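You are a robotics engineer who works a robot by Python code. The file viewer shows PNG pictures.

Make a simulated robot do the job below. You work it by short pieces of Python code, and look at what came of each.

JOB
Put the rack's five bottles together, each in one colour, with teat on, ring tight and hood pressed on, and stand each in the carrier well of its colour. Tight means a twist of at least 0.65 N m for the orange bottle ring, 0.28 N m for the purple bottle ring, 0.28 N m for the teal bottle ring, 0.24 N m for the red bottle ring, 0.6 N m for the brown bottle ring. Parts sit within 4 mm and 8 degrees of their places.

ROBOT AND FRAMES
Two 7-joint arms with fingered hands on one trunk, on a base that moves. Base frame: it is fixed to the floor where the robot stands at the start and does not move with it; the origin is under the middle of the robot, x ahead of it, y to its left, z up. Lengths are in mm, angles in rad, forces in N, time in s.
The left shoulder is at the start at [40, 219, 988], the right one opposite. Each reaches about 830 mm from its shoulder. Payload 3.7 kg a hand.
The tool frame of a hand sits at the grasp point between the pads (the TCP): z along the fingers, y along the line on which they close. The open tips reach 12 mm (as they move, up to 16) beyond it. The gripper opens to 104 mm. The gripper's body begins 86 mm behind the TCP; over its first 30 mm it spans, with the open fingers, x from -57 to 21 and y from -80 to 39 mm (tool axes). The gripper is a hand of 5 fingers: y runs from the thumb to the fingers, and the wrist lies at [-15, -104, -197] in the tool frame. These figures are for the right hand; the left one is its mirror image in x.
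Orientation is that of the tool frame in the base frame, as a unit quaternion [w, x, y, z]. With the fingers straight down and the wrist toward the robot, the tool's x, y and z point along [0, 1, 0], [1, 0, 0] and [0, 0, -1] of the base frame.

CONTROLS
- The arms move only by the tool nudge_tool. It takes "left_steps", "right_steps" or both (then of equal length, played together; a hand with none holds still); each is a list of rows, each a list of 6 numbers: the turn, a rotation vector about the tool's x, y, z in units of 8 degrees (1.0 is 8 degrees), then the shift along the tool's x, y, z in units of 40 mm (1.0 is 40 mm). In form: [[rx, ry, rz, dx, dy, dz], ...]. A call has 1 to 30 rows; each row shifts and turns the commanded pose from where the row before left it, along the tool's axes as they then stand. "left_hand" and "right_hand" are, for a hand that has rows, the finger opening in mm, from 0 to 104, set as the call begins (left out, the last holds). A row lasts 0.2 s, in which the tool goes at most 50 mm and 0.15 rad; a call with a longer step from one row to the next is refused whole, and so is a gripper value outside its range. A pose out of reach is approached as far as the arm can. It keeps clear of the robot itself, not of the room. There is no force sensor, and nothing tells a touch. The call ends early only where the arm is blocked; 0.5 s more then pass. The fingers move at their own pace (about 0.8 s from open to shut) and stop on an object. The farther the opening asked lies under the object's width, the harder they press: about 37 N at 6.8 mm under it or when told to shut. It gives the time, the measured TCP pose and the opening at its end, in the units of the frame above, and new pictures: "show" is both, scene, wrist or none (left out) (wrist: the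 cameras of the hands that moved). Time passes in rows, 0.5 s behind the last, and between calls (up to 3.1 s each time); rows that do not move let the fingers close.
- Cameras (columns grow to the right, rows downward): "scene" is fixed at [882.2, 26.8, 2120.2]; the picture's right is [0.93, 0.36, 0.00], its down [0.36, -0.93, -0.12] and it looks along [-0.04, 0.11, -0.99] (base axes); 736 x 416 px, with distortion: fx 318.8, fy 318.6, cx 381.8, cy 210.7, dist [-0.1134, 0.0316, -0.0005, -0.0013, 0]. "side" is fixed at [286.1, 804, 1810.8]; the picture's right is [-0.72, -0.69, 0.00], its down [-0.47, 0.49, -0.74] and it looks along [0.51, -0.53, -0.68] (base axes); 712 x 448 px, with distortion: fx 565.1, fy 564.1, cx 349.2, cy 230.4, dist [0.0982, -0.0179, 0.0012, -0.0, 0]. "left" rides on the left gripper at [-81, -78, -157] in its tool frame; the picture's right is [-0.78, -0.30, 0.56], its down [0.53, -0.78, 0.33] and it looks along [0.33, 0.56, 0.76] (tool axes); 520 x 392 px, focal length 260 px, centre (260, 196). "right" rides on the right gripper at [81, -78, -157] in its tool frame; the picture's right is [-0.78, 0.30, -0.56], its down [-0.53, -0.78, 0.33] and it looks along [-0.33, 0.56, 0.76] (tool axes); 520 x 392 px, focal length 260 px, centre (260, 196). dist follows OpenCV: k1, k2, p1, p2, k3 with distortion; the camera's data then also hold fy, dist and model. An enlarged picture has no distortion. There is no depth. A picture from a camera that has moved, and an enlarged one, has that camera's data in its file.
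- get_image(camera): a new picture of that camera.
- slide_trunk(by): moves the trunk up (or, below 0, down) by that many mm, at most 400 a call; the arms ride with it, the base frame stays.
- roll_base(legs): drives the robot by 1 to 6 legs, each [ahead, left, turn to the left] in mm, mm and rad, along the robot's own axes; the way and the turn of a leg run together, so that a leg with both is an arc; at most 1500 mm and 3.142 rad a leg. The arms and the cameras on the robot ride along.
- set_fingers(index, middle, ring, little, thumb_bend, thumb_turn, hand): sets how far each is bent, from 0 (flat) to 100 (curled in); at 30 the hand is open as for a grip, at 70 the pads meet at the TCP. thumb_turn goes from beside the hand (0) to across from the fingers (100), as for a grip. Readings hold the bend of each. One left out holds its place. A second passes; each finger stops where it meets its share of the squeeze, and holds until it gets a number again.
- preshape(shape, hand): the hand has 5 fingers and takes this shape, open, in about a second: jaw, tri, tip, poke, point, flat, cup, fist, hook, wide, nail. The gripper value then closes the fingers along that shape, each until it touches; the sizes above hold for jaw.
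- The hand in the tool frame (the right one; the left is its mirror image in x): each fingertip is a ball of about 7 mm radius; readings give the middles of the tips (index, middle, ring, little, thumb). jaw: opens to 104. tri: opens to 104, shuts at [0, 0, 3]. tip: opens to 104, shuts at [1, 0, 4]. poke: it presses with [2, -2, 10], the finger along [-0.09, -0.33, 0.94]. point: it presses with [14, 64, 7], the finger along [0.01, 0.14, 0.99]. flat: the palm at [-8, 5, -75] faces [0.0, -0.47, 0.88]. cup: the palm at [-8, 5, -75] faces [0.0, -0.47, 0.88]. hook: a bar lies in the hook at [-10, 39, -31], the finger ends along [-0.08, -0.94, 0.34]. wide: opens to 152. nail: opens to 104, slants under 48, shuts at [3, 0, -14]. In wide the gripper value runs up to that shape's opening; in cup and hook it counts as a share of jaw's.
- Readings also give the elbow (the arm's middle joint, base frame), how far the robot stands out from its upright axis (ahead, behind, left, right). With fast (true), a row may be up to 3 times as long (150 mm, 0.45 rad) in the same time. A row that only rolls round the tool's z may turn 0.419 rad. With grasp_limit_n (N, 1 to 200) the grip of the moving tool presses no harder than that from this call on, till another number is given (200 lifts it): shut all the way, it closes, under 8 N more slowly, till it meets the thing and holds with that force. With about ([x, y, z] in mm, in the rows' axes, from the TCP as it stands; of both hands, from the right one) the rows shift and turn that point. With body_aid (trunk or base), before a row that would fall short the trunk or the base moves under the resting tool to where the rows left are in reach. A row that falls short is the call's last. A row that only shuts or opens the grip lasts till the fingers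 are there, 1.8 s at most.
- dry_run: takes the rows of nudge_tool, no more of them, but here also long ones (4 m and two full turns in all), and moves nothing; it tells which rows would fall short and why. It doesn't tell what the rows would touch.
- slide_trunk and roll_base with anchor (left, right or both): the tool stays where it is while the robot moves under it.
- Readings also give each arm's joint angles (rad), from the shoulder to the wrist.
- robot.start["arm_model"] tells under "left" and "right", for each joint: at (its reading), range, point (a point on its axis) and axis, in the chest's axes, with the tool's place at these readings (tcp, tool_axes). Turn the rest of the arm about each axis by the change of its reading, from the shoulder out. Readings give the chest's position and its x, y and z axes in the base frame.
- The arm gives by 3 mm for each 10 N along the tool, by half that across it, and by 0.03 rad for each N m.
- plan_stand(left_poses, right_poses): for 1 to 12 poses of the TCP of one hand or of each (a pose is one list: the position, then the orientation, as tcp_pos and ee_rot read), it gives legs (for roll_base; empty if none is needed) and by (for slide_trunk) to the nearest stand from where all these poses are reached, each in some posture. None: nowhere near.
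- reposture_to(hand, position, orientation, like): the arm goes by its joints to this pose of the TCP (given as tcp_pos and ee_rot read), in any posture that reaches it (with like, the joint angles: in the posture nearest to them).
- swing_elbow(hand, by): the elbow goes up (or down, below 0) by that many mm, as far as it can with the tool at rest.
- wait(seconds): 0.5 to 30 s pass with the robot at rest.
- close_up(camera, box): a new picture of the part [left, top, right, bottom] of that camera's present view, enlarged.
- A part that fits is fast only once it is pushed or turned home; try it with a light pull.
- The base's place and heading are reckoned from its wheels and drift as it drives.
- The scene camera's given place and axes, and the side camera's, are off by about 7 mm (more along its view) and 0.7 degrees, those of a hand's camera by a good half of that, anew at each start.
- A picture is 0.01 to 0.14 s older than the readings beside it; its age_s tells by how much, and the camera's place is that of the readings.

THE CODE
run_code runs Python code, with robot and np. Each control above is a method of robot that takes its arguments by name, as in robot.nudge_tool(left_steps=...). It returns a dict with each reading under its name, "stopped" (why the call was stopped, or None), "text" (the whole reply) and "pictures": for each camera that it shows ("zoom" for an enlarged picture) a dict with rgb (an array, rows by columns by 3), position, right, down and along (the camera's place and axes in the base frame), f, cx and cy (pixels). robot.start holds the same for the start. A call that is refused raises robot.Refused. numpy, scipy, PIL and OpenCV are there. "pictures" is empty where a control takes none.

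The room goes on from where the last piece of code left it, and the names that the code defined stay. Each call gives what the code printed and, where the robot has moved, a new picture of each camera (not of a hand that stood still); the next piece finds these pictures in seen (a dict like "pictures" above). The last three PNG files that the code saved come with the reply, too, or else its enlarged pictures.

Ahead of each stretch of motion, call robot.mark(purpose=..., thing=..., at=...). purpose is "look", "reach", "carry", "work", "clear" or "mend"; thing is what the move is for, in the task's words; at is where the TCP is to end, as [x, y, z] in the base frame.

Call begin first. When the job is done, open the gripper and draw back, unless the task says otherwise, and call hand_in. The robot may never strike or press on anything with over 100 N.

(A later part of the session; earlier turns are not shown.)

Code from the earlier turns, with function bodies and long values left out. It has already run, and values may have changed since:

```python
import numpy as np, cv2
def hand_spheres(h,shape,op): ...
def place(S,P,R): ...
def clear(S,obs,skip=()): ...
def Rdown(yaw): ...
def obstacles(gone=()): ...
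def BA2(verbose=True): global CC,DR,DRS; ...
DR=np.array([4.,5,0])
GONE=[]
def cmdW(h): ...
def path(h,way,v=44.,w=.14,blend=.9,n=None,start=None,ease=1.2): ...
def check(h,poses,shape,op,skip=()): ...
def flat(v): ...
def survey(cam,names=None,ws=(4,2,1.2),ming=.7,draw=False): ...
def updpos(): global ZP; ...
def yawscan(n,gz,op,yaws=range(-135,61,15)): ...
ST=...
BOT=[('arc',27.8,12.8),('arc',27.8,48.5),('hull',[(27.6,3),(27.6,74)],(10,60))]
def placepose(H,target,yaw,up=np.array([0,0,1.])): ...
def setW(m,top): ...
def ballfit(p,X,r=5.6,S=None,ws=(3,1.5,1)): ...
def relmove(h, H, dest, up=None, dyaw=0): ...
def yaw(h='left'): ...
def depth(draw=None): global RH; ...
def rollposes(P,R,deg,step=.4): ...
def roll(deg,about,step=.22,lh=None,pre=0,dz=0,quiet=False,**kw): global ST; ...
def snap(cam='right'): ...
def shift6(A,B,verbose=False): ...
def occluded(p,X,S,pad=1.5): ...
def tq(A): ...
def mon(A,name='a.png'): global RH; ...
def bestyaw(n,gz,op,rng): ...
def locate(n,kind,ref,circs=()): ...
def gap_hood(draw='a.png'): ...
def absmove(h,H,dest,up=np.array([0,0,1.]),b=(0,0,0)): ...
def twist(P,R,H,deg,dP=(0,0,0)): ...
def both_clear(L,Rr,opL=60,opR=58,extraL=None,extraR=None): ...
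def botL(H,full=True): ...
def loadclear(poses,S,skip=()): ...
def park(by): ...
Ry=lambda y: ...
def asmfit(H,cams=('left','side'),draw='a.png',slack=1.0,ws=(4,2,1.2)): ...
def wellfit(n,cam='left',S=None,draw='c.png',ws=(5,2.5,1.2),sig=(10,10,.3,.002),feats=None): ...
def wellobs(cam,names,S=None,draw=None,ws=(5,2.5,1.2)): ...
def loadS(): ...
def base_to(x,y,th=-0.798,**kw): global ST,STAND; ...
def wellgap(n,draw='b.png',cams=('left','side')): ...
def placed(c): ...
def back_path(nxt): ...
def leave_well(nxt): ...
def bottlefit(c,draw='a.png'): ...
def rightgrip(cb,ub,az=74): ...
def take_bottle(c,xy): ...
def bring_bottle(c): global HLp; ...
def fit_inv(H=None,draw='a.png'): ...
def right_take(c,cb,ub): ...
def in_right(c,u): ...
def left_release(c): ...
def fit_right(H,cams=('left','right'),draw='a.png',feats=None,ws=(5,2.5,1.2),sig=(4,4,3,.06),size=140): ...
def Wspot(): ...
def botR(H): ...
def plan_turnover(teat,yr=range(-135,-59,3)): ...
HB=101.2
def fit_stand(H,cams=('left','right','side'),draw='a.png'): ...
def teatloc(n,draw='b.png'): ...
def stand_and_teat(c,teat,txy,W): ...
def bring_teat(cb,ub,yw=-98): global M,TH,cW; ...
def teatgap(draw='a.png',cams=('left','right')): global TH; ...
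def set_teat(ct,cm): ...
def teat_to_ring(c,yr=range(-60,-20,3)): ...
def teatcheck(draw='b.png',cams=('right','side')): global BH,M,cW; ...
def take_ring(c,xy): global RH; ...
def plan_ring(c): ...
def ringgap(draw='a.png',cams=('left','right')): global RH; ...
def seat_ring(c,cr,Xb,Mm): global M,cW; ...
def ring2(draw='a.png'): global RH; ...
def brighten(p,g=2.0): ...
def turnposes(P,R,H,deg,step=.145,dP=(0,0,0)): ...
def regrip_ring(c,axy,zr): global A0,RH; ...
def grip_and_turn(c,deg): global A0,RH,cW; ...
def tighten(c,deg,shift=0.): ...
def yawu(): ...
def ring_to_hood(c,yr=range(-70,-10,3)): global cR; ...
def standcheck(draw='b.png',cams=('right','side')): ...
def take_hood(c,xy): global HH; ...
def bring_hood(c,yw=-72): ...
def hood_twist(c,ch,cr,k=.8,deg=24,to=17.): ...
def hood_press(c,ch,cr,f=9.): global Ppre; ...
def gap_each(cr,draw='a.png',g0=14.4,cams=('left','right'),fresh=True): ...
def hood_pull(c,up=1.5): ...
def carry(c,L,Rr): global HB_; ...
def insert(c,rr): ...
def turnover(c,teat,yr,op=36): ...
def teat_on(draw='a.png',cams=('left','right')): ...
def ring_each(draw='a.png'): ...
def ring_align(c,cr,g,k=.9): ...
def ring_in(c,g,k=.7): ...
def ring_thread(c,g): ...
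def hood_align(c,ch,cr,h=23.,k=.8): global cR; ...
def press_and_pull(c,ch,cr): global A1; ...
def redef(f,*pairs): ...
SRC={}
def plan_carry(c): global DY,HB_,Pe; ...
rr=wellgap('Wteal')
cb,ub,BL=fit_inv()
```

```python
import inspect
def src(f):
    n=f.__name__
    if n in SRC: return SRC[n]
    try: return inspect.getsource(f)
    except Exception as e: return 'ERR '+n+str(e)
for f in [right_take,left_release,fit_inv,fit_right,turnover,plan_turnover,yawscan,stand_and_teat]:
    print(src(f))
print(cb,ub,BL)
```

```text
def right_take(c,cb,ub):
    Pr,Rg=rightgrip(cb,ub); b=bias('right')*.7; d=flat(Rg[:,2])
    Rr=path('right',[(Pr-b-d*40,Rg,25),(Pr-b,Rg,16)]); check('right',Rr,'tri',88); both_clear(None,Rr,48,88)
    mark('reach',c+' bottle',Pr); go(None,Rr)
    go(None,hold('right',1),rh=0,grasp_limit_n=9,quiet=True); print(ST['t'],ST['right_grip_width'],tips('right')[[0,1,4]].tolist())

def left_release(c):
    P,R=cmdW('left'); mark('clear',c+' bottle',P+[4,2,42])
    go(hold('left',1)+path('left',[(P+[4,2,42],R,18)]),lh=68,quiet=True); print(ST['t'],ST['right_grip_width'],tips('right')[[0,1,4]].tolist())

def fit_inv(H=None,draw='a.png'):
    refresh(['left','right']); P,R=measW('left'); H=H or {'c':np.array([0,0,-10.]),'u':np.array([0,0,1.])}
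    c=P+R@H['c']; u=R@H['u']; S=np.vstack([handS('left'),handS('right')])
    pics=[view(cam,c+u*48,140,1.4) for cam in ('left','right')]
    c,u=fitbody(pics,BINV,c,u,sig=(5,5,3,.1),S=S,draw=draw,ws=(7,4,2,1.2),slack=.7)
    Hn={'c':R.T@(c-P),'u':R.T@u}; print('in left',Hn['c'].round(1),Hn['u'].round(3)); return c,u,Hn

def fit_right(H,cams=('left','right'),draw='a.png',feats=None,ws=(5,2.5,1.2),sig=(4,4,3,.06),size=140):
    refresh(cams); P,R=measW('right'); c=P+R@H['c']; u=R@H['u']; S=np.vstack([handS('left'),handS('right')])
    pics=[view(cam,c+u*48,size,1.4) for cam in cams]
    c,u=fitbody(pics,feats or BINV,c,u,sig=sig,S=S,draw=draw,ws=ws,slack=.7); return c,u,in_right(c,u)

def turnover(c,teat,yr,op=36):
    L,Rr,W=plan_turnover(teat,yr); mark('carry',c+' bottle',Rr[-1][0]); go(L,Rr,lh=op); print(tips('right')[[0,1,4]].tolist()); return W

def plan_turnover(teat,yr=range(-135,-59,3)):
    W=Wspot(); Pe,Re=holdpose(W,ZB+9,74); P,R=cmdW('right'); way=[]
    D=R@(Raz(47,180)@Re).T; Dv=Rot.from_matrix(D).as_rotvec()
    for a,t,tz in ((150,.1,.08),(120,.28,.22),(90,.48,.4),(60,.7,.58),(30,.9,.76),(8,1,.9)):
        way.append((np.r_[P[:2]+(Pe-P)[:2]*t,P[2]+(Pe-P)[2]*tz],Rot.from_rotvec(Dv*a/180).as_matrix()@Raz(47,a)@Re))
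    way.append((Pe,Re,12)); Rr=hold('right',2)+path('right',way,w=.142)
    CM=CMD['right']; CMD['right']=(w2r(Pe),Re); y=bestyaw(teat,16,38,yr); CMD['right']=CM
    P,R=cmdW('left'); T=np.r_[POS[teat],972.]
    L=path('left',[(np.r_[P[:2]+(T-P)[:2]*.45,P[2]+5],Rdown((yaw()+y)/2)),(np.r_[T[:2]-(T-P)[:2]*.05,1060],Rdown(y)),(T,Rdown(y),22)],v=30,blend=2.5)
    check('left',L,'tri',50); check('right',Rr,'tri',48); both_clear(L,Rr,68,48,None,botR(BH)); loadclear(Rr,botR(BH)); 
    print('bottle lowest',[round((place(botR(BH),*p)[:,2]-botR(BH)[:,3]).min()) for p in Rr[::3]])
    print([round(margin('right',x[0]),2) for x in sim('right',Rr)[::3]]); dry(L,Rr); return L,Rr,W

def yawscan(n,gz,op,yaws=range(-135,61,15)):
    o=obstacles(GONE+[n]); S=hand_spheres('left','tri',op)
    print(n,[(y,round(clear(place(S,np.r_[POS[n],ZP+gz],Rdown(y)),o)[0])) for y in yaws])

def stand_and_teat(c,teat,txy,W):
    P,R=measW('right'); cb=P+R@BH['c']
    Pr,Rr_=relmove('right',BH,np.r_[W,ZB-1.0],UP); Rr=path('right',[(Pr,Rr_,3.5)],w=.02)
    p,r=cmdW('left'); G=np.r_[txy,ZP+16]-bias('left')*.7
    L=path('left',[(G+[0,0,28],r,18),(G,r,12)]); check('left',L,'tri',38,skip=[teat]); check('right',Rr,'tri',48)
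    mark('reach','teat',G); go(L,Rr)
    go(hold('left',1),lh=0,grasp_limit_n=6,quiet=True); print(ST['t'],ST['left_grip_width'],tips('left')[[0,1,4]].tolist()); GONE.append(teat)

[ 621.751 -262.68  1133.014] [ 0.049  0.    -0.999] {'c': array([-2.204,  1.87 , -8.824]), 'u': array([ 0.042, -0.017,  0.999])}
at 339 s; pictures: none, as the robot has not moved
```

```python
c='red'
right_take(c,cb,ub); cb,ub,BL=fit_inv(BL,'b.png'); BH=in_right(cb,ub)
```

```text
right 6 rows; clear (148.2, 'ring_brown', 5) over top 9 arm 492.6 ik err 0.001 margin 0.54 q [ 0.9   0.14 -1.14  1.2  -0.36  0.96 -0.47] elbow [ 188. -445. 1032.]
between hands min 26 at 4 [49, 38, 31, 27, 26, 27]
t 341.0 stopped None chest z 1220.7
  right [ 619.2 -263.2 1081.1] err [-1.6  0.3 -0.6] rot err mrad [-1.  5.  0.] grip 89.5 q [ 0.9   0.14 -1.13  1.21 -0.37  0.95 -0.46] elbow [ 184. -440. 1035.]
343.9 49.2 [[9.1, 31.8, 4.0], [-7.9, 32.0, 3.7], [-0.2, -31.2, 2.8]]
fit [ 622.3 -260.9 1132.8] axis [0.065, -0.04, -0.997] sd [0.6 0.6 0.5] [0.4 0.3] feat(pic,j,n,good,bias) [(0, 0, 17, 17, 0.07), (0, 1, 16, 16, -0.03), (0, 2, 56, 44, -0.07), (1, 1, 21, 18, 0.03), (1, 2, 17, 5, -0.84)]
in left [-2.2 -0.2 -8.6] [0.072 0.014 0.997]
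in right: base [-45.9   1.1  21.7] u [ 0.941 -0.044 -0.336] axis nearest TCP [ 1.6 -1.2  4.8] grip height 50.6
at 344 s; pictures: scene, right, side, b.png
```

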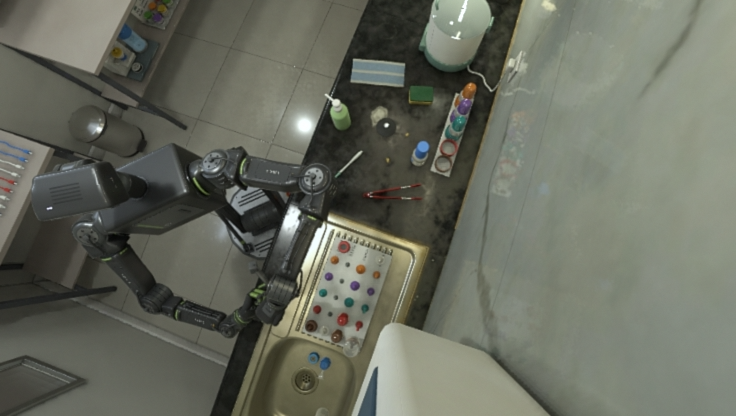

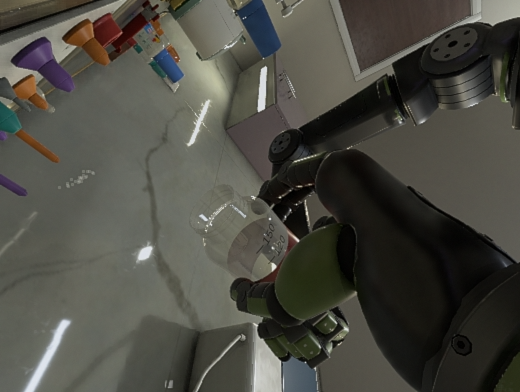

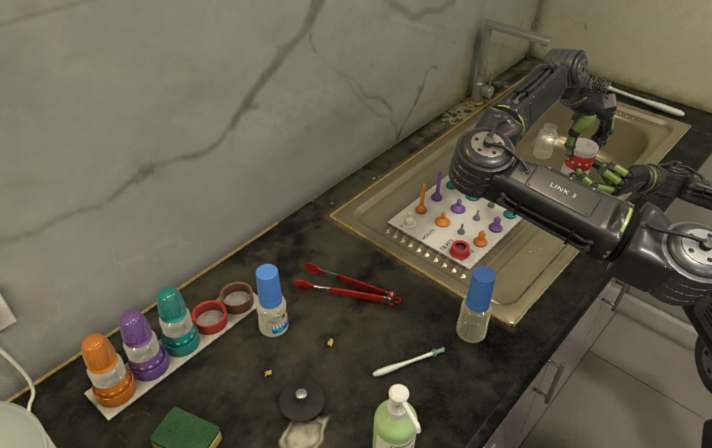

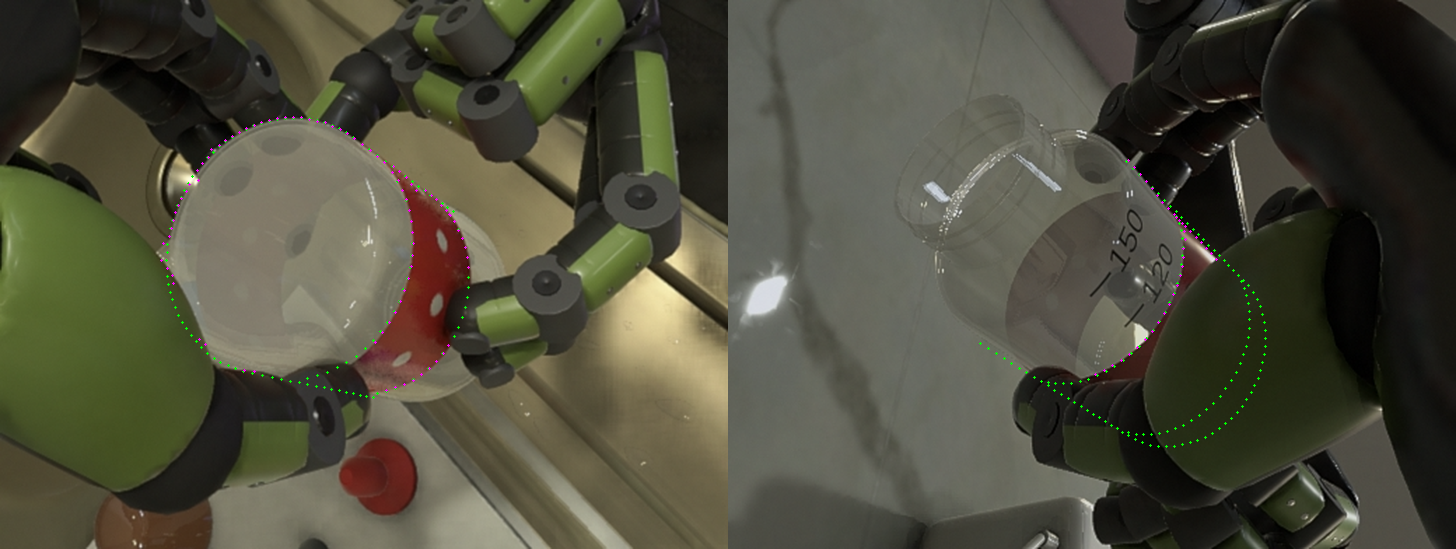

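```python
left_release(c); cb,ub,BH=fit_right(BH,('left','right','side'))
teat='teat_1'
yawscan(teat,16,38,range(-135,31,10))
print(yaw())
```

```text
346.3 49.2 [[9.1, 31.8, 4.0], [-7.9, 32.0, 3.7], [-0.2, -31.2, 2.8]]
fit [ 623.6 -259.6 1133. ] axis [0.035, -0.049, -0.998] sd [0.4 0.5 0.4] [0.2 0.2] feat(pic,j,n,good,bias) [(0, 0, 23, 17, 0.26), (0, 1, 15, 15, -0.07), (0, 2, 80, 70, 0.03), (1, 1, 21, 18, -0.0), (1, 2, 17, 8, -0.48), (2, 0, 32, 32, 0.0), (2, 1, 22, 15, -0.19), (2, 2, 74, 62, -0.21)]
in right: base [-45.5   1.9  23.4] u [ 0.93  -0.043 -0.365] axis nearest TCP [ 1.9 -0.3  4.8] grip height 51.0
teat_1 [(-135, -4), (-125, 3), (-115, 4), (-105, 0), (-95, -6), (-85, -4), (-75, 3), (-65, 2), (-55, 5), (-45, 10), (-35, 14), (-25, 18), (-15, 23), (-5, 28), (5, 33), (15, 32), (25, 27)]
-110.0
at 346 s; pictures: scene, left, side, a.png
```

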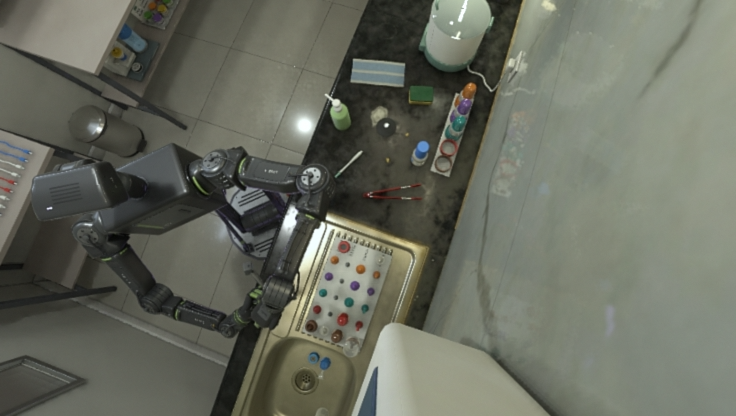

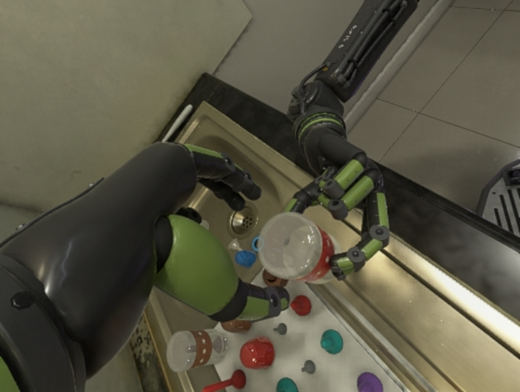

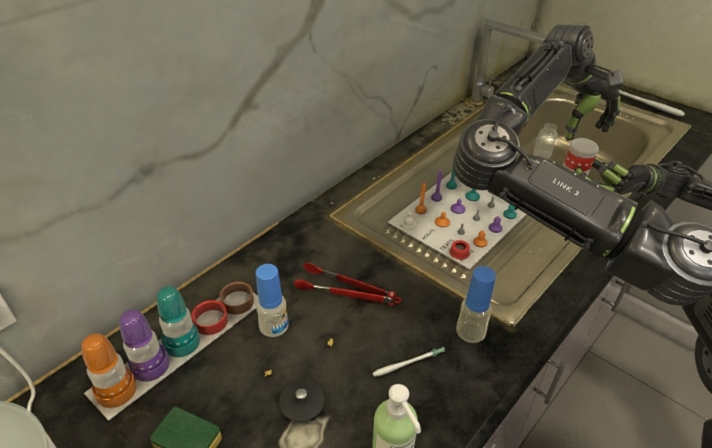

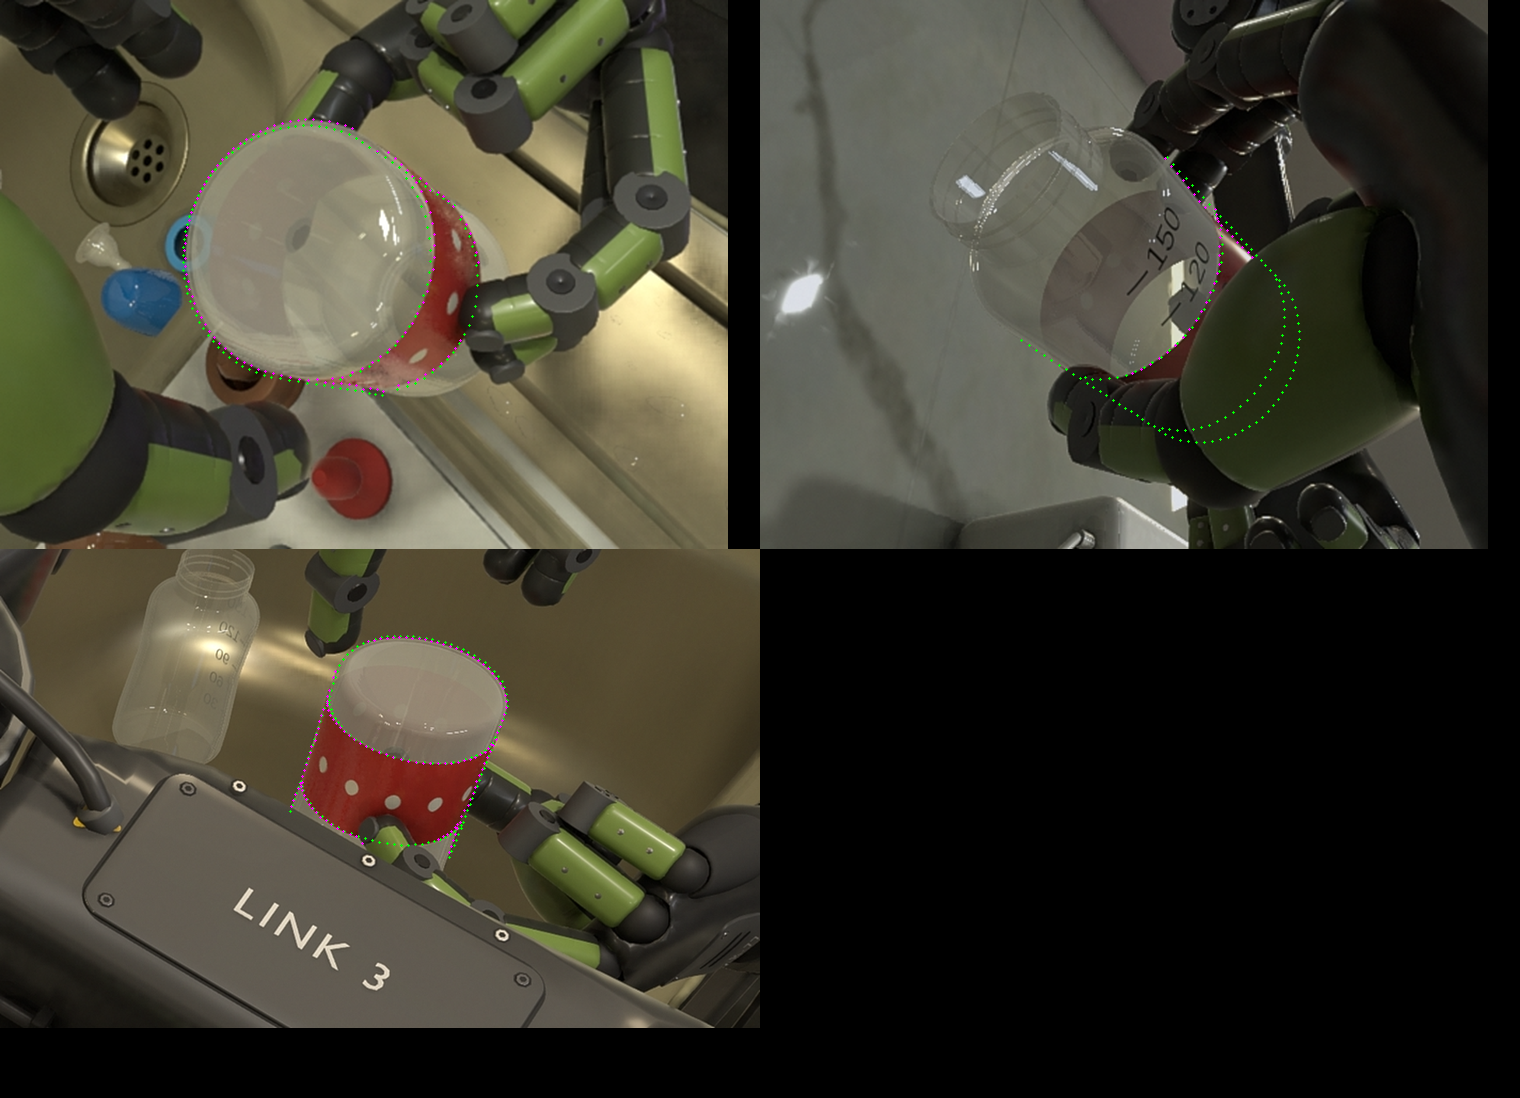

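```python
for y in (-35,-25):
    print('== yaw',y); plan_turnover(teat,[y])
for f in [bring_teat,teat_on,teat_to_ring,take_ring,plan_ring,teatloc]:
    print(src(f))
```

```text
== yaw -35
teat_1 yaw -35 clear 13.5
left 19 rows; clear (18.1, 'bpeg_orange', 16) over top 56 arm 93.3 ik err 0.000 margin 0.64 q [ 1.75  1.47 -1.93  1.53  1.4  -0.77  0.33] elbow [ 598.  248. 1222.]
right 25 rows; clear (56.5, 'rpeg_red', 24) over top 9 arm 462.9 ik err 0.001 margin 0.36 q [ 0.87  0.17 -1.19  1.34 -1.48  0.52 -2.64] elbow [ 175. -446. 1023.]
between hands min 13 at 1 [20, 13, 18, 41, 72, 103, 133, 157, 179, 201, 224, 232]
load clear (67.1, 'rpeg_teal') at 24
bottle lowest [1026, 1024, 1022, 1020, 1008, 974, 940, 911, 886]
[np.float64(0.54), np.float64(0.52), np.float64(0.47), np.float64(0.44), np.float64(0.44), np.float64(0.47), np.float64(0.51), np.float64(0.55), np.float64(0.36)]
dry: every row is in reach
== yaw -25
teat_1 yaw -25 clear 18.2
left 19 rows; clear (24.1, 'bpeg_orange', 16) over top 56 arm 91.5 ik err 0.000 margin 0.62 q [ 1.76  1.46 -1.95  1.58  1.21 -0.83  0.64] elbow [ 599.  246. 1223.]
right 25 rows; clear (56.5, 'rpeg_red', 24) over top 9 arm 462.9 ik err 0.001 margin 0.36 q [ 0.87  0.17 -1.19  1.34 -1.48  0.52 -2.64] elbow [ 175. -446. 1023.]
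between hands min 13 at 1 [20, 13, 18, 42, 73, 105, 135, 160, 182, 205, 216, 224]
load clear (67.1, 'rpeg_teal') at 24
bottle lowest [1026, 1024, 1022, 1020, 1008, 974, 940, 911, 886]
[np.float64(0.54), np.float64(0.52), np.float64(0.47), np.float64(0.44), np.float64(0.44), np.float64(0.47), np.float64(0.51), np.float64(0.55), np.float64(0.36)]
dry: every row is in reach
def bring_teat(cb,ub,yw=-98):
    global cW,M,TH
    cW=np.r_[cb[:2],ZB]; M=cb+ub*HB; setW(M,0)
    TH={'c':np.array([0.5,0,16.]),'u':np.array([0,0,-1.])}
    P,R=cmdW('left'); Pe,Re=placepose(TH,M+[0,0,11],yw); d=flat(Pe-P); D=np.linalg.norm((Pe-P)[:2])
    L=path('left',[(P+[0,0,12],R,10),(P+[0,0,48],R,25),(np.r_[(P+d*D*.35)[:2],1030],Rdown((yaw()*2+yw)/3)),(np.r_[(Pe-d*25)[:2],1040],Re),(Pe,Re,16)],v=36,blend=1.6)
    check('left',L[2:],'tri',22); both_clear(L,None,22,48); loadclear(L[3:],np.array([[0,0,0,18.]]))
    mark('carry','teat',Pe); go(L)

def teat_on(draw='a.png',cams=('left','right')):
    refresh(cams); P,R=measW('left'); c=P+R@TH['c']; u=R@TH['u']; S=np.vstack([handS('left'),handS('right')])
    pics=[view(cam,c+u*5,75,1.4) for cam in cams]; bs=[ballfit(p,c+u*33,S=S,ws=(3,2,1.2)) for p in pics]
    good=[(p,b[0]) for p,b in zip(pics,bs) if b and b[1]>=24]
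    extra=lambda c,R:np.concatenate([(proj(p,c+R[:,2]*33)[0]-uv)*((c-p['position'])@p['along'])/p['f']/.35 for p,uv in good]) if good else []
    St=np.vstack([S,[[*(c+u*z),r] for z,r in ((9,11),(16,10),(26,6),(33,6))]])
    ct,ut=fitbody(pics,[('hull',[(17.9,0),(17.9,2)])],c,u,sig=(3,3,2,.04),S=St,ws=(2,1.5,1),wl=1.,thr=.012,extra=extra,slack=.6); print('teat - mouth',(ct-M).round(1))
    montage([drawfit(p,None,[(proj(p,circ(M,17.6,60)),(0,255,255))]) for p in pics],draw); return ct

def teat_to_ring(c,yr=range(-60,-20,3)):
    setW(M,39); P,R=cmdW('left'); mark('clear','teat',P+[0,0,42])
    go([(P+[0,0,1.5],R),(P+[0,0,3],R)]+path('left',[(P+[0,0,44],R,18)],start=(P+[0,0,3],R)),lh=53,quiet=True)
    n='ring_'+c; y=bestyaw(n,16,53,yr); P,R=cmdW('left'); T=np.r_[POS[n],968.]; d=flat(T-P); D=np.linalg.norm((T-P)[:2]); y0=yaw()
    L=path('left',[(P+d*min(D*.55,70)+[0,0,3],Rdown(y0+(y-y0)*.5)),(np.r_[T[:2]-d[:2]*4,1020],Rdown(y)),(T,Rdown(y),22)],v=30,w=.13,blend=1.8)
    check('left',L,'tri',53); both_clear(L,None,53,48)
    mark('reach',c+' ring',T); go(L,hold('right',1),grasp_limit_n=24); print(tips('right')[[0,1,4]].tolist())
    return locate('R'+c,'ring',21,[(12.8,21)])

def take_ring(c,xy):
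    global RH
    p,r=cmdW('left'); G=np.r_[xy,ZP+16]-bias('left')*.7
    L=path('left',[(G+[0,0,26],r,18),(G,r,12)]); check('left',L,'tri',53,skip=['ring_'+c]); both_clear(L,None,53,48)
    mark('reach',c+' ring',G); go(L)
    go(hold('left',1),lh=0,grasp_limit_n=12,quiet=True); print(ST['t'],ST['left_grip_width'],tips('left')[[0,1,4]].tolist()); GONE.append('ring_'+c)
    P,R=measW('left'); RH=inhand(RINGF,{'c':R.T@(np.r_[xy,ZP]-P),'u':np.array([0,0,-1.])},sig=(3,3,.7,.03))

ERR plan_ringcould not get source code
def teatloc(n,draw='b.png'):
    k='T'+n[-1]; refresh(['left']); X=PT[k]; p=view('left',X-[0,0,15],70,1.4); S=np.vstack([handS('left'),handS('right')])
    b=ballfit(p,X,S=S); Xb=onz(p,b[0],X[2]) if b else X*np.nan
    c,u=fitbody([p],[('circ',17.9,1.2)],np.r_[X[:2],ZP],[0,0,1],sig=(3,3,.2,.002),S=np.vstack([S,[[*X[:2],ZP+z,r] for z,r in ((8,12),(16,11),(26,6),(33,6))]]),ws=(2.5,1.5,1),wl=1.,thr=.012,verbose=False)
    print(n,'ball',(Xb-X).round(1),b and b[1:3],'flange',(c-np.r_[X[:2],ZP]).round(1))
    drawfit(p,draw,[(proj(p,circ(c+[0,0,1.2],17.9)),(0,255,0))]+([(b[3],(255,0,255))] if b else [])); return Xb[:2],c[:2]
at 346 s; pictures: scene, side
```

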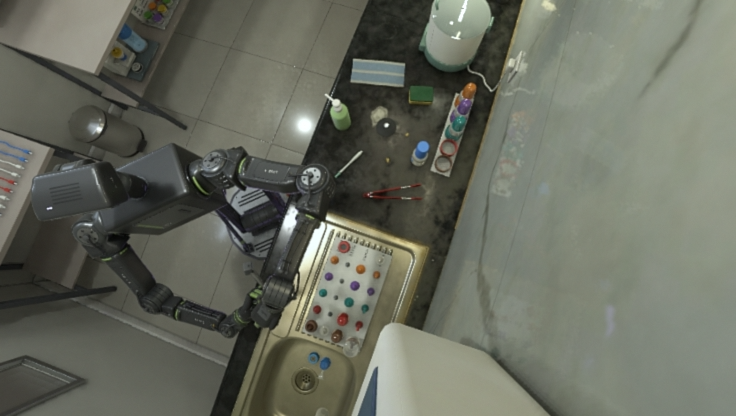

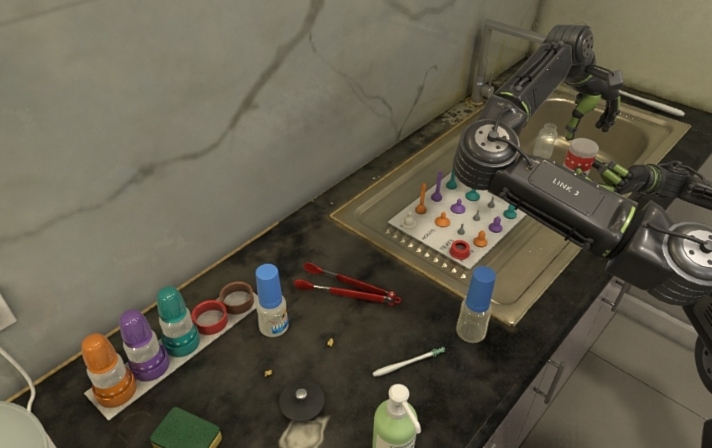

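```python
W=turnover(c,teat,[-28])
cb,ub,BH2=fit_right(BH,('left','right','side'),feats=BOT,draw=None); cb,ub,BH2=fit_stand(BH2); tb,tf=teatloc(teat)
```

```text
teat_1 yaw -28 clear 16.8
left 19 rows; clear (22.3, 'bpeg_orange', 16) over top 56 arm 91.9 ik err 0.000 margin 0.62 q [ 1.76  1.46 -1.94  1.56  1.26 -0.81  0.55] elbow [ 599.  247. 1222.]
right 25 rows; clear (56.5, 'rpeg_red', 24) over top 9 arm 462.9 ik err 0.001 margin 0.36 q [ 0.87  0.17 -1.19  1.34 -1.48  0.52 -2.64] elbow [ 175. -446. 1023.]
between hands min 13 at 1 [20, 13, 18, 42, 73, 105, 135, 160, 182, 205, 218, 226]
load clear (67.1, 'rpeg_teal') at 24
bottle lowest [1026, 1024, 1022, 1020, 1008, 974, 940, 911, 886]
[np.float64(0.54), np.float64(0.52), np.float64(0.47), np.float64(0.44), np.float64(0.44), np.float64(0.47), np.float64(0.51), np.float64(0.55), np.float64(0.36)]
dry: every row is in reach
t 351.8 stopped None chest z 1220.9
  left [882.8 -26.5 971.6] err [ 0.9 -0.7 -0.4] rot err mrad [-2.  3. -4.] grip 37.2 q [ 1.76  1.46 -1.94  1.55  1.28 -0.81  0.53] elbow [ 601.  248. 1223.]
  right [ 613.2 -239.1  954.9] err [-0.6  0.  -0.1] rot err mrad [-1. -0.  4.] grip 49.1 q [ 0.88  0.18 -1.21  1.35 -1.48  0.51 -2.63] elbow [ 174. -443. 1022.]
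[[9.1, 31.8, 4.0], [-7.9, 32.0, 3.7], [-0.2, -31.2, 2.8]]
fit [ 614.8 -234.   902.8] axis [0.031, -0.013, 0.999] sd [0.8 0.9 0.7] [0.6 0.6] feat(pic,j,n,good,bias) [(1, 1, 22, 21, 0.02), (1, 2, 15, 11, -0.13), (2, 0, 6, 4, 0.27), (2, 1, 18, 13, -0.07), (2, 2, 18, 13, -0.13)]
in right: base [-46.4   2.3  24.1] u [ 0.929 -0.009 -0.37 ] axis nearest TCP [1.9 1.9 4.8] grip height 52.1
fit [ 615.  -234.   903.1] axis [0.031, -0.013, 0.999] sd [0.6 0.7 0.6] [0.3 0.3] feat(pic,j,n,good,bias) [(1, 1, 22, 21, 0.02), (1, 2, 17, 12, -0.08), (1, 3, 45, 26, 0.07), (2, 3, 48, 44, 0.03)]
in right: base [-46.2   2.5  24. ] u [ 0.929 -0.009 -0.371] axis nearest TCP [1.9 2.1 4.8] grip height 51.8
teat_1 ball [-1.9 -0.7  0. ] (37, 40) flange [-1.9 -0.6  0. ]
at 352 s; pictures: scene, right, left, side, a.png, b.png
```

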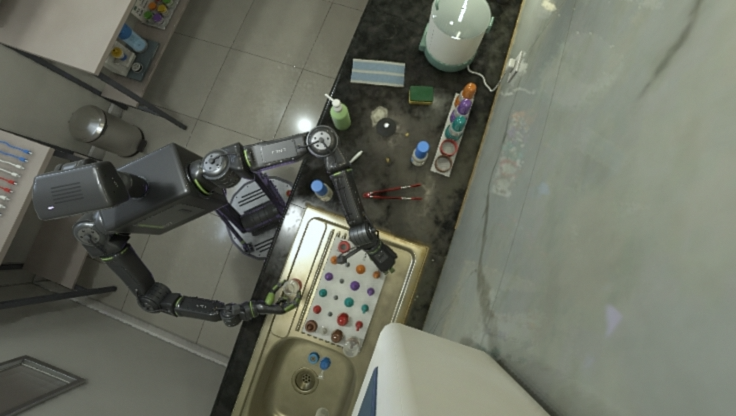

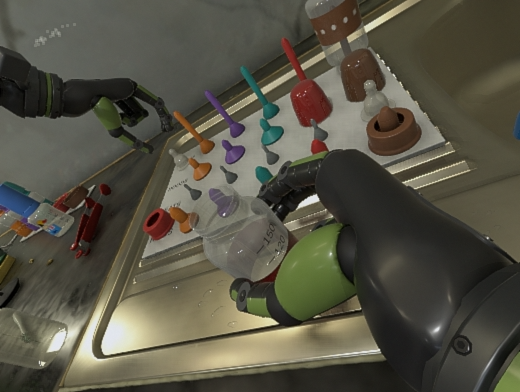

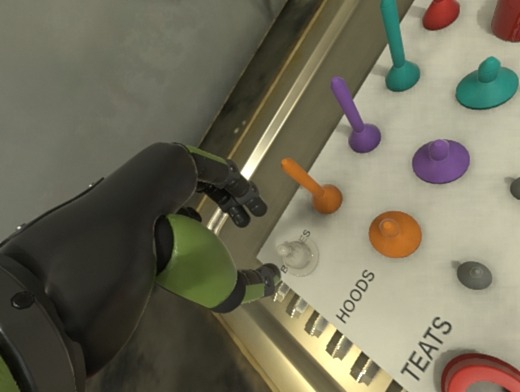

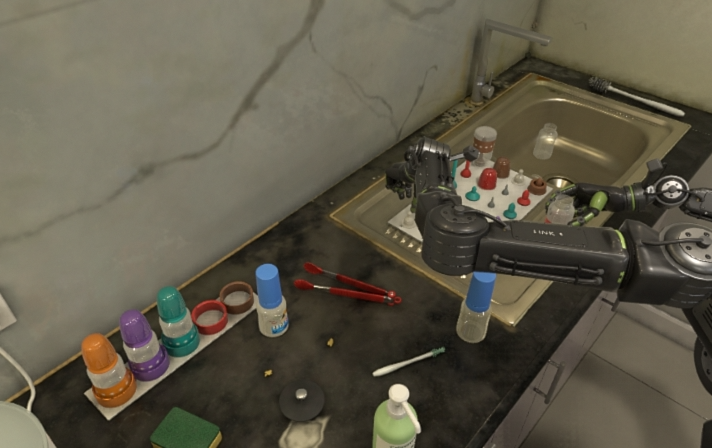

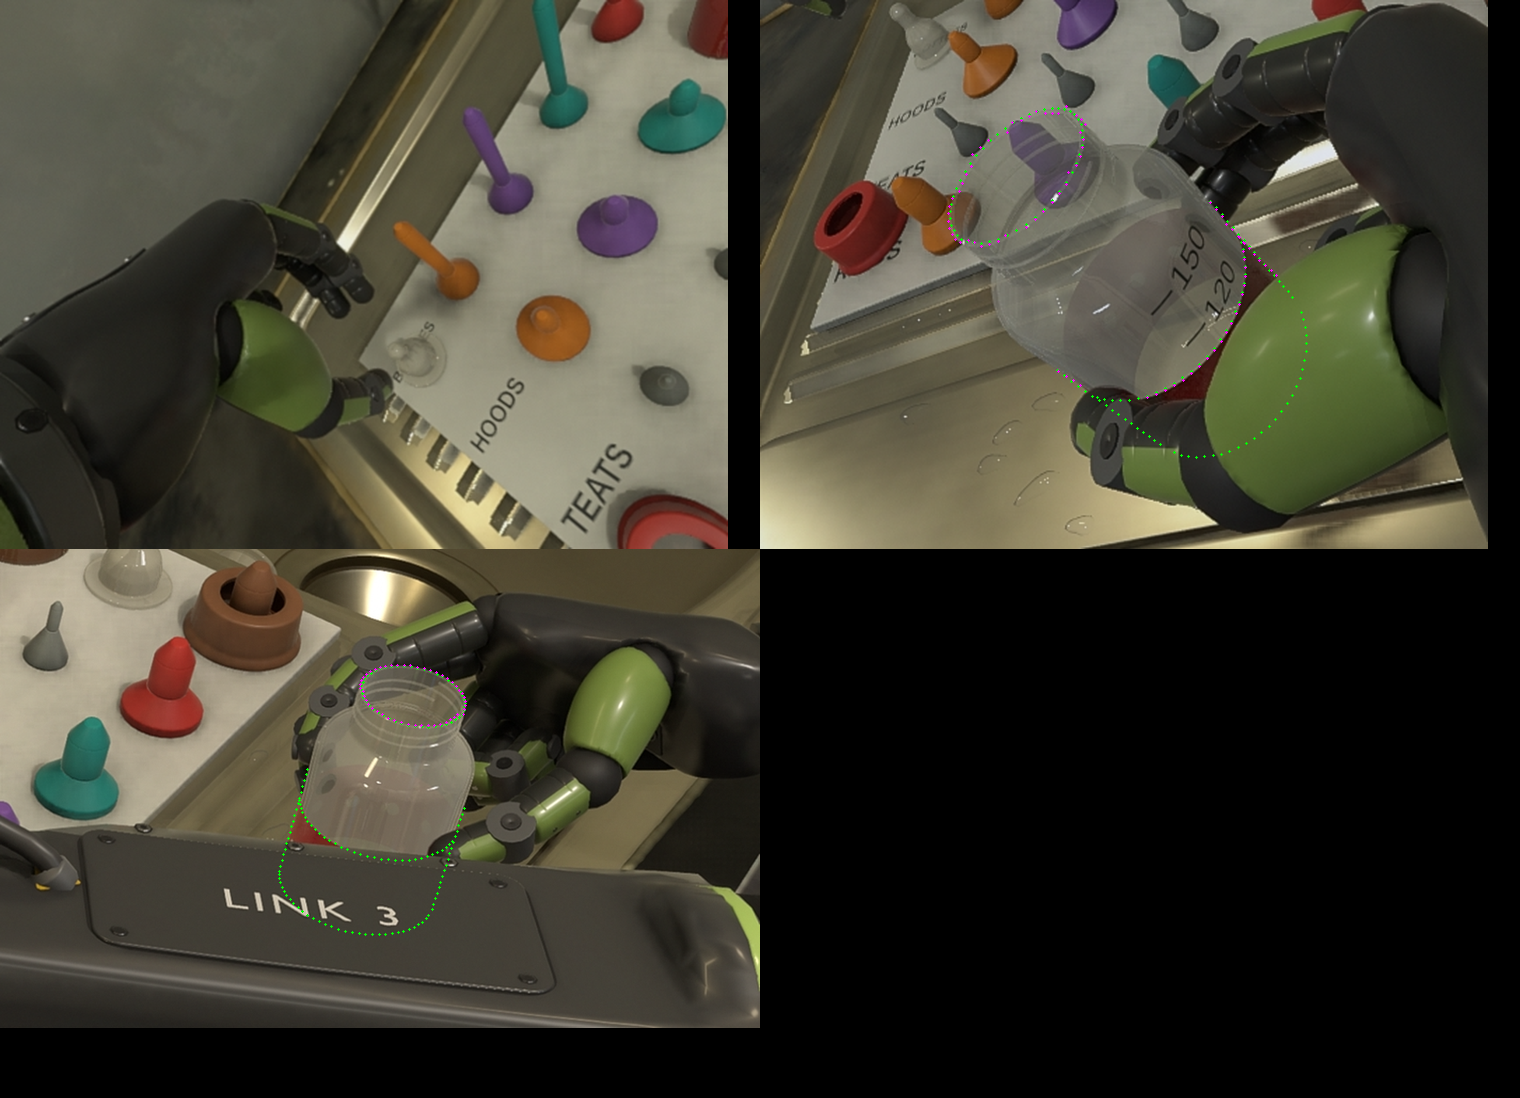

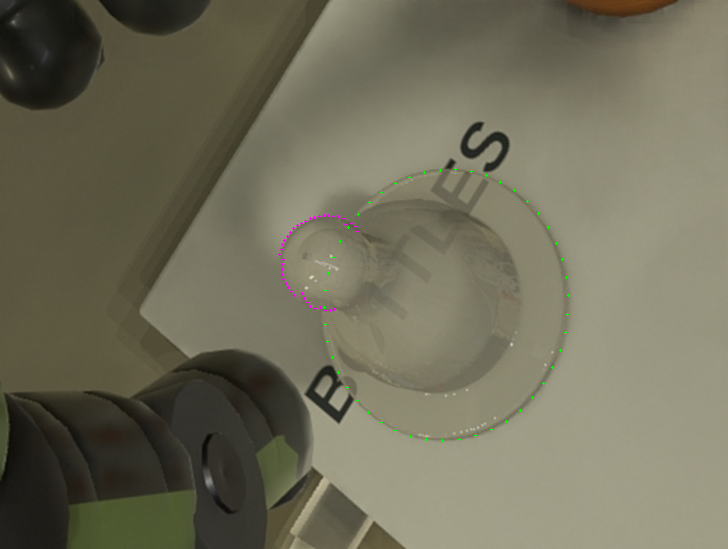

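```python
BH=BH2; stand_and_teat(c,teat,(tb+tf)/2,W)
cb,ub,BH=fit_stand(BH,('right','side'),'c.png')
# dry look at the teat path
TH={'c':np.array([0.5,0,16.]),'u':np.array([0,0,-1.])}
M_=cb+ub*HB; P,R=cmdW('left'); yw=-98; Pe,Re=placepose(TH,M_+[0,0,11],yw); d=flat(Pe-P); D=np.linalg.norm((Pe-P)[:2])
L=path('left',[(P+[0,0,12],R,10),(P+[0,0,48],R,25),(np.r_[(P+d*D*.35)[:2],1030],Rdown((yaw()*2+yw)/3)),(np.r_[(Pe-d*25)[:2],1040],Re),(Pe,Re,16)],v=36,blend=1.6)
check('left',L[2:],'tri',22); both_clear(L,None,22,48); loadclear(L[3:],np.array([[0,0,0,18.]]))
print([round(clear(place(hand_spheres('left','tri',22),*p),obstacles(GONE))[0]) for p in L])
```

```text
left 5 rows; clear (15.8, 'bpeg_orange', 4) over top 3 arm 70.1 ik err 0.000 margin 0.55 q [ 1.66  1.42 -2.01  1.53  1.2  -0.65  0.65] elbow [ 605.  237. 1217.]
right 4 rows; clear (56.5, 'rpeg_red', 0) over top 9 arm 462.4 ik err 0.000 margin 0.27 q [ 0.84  0.17 -1.18  1.33 -1.45  0.5  -2.73] elbow [ 171. -440. 1017.]
t 353.7 stopped None chest z 1220.2
  left [880.7 -26.4 919.4] err [ 1.4 -0.4 -0.3] rot err mrad [-2.  3. -4.] grip 37.2 q [ 1.64  1.43 -1.98  1.52  1.22 -0.66  0.62] elbow [ 602.  242. 1218.]
  right [ 611.9 -238.5  947. ] err [-0.3  0.1  1.1] rot err mrad [-3. -1.  5.] grip 48.8 q [ 0.85  0.17 -1.19  1.34 -1.46  0.5  -2.71] elbow [ 171. -437. 1016.]
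355.2 15.6 [[-9.0, 14.0, 4.3], [9.4, 12.8, 3.7], [-0.2, -16.9, 2.6]]
fit [ 615.7 -234.9  894.8] axis [-0.007, -0.005, 1.0] sd [0.6 0.7 0.6] [0.3 0.3] feat(pic,j,n,good,bias) [(0, 1, 22, 22, 0.06), (0, 2, 16, 13, -0.06), (0, 3, 46, 36, 0.11), (1, 3, 48, 38, -0.02)]
in right: base [-46.9   3.1  23.5] u [ 0.926 -0.014 -0.378] axis nearest TCP [1.5 2.4 3.7] grip height 52.4
left 14 rows; clear (10.2, 'bpeg_orange', 1) over top 38 arm 83.1 ik err 0.000 margin 0.51 q [ 1.79  1.15 -1.83  2.    1.69 -0.84 -0.11] elbow [ 641.  158. 1246.]
between hands min 42 at 15 [225, 230, 242, 246, 244, 225, 197, 167, 137, 109, 86, 71]
load clear (30.3, 'bpeg_orange') at 0
[18, 20, 20, 10, 14, 38, 67, 83, 83, 84, 89, 95, 109, 117, 119, 120]
at 355 s; pictures: scene, right, left, side, c.png
```

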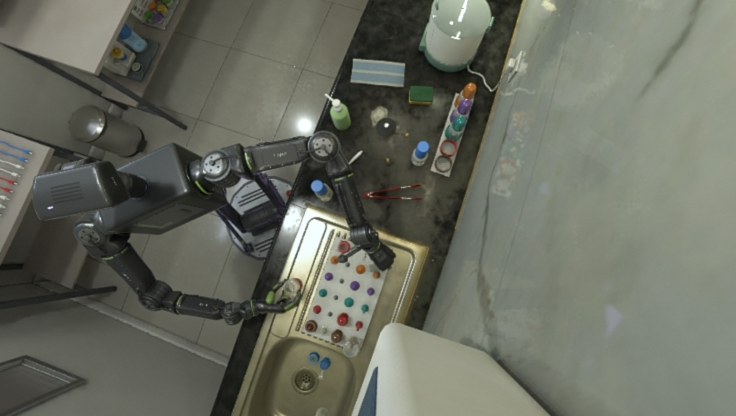

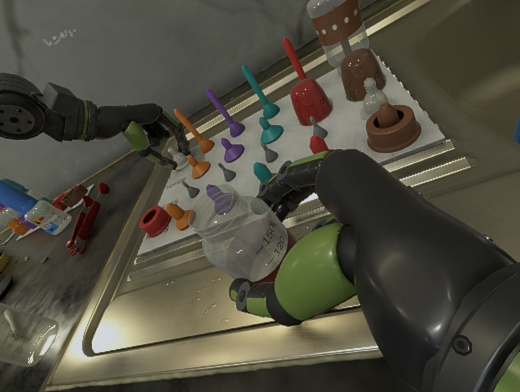

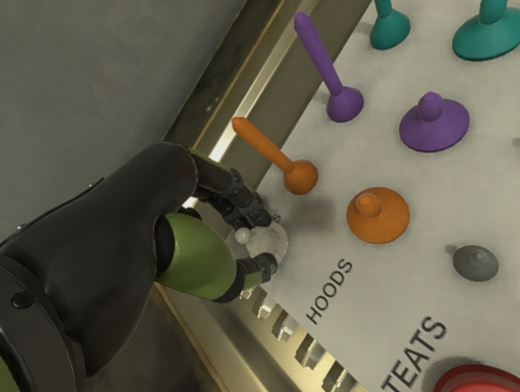

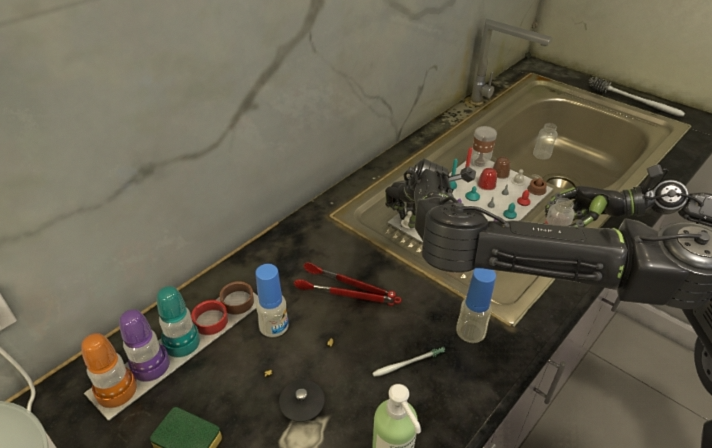

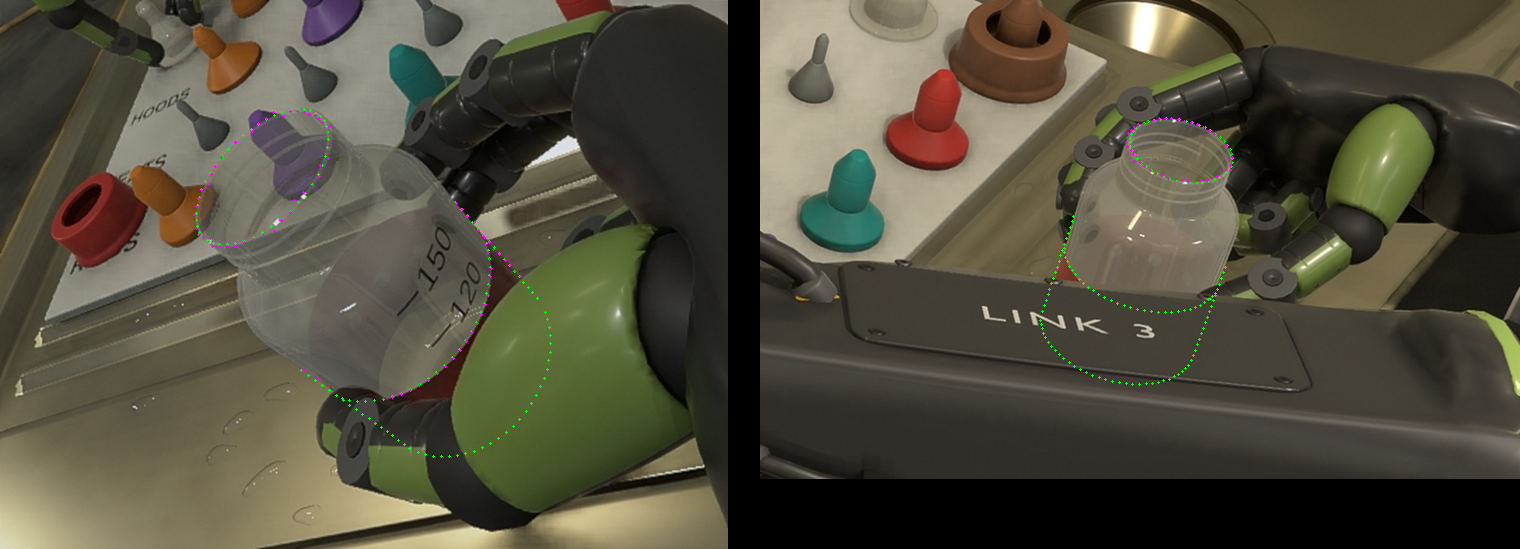

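```python
redef(bring_teat,('(P+[0,0,48],R,25)','(P+[0,0,lift],R,25)'),('yw=-98','yw=-98,lift=48'))
bring_teat(cb,ub,lift=72); ct,ut,cm=teatgap()
```

```text
left 15 rows; clear (15.6, 'work', 14) over top 37 arm 82.8 ik err 0.000 margin 0.51 q [ 1.79  1.15 -1.83  2.    1.69 -0.84 -0.11] elbow [ 641.  158. 1246.]
between hands min 42 at 16 [225, 230, 241, 256, 260, 254, 224, 193, 163, 133, 107, 85]
load clear (31.0, 'bpeg_orange') at 1
t 359.1 stopped None chest z 1217.3
  left [ 614.4 -235.8 1024.3] err [-0.1 -0.4  1.3] rot err mrad [0. 6. 6.] grip 14.7 q [ 1.84  1.14 -1.88  2.    1.72 -0.82 -0.11] elbow [ 638.  164. 1253.]
ball n [(32, 38), (13, 21)]
fit [ 613.9 -234.5 1008. ] axis [-0.013, -0.008, 1.0] sd [0.5 0.5 0.5] [0.7 0.9] feat(pic,j,n,good,bias) [(0, 0, 50, 47, -0.0), (1, 0, 74, 41, -0.05)]
fit [ 614.7 -234.5  995.5] axis [-0.001, 0.001, 1.0] sd [0.5 0.5 0.5] [0.3 0.3] feat(pic,j,n,good,bias) [(0, 0, 22, 19, 0.06), (1, 0, 30, 28, -0.12)]
teat - mouth [-0.8 -0.  12.5] in hand [-0.6 -1.2 16.3] [-0.018  0.01  -1.   ]
at 359 s; pictures: scene, left, side, a.png, b.png
```

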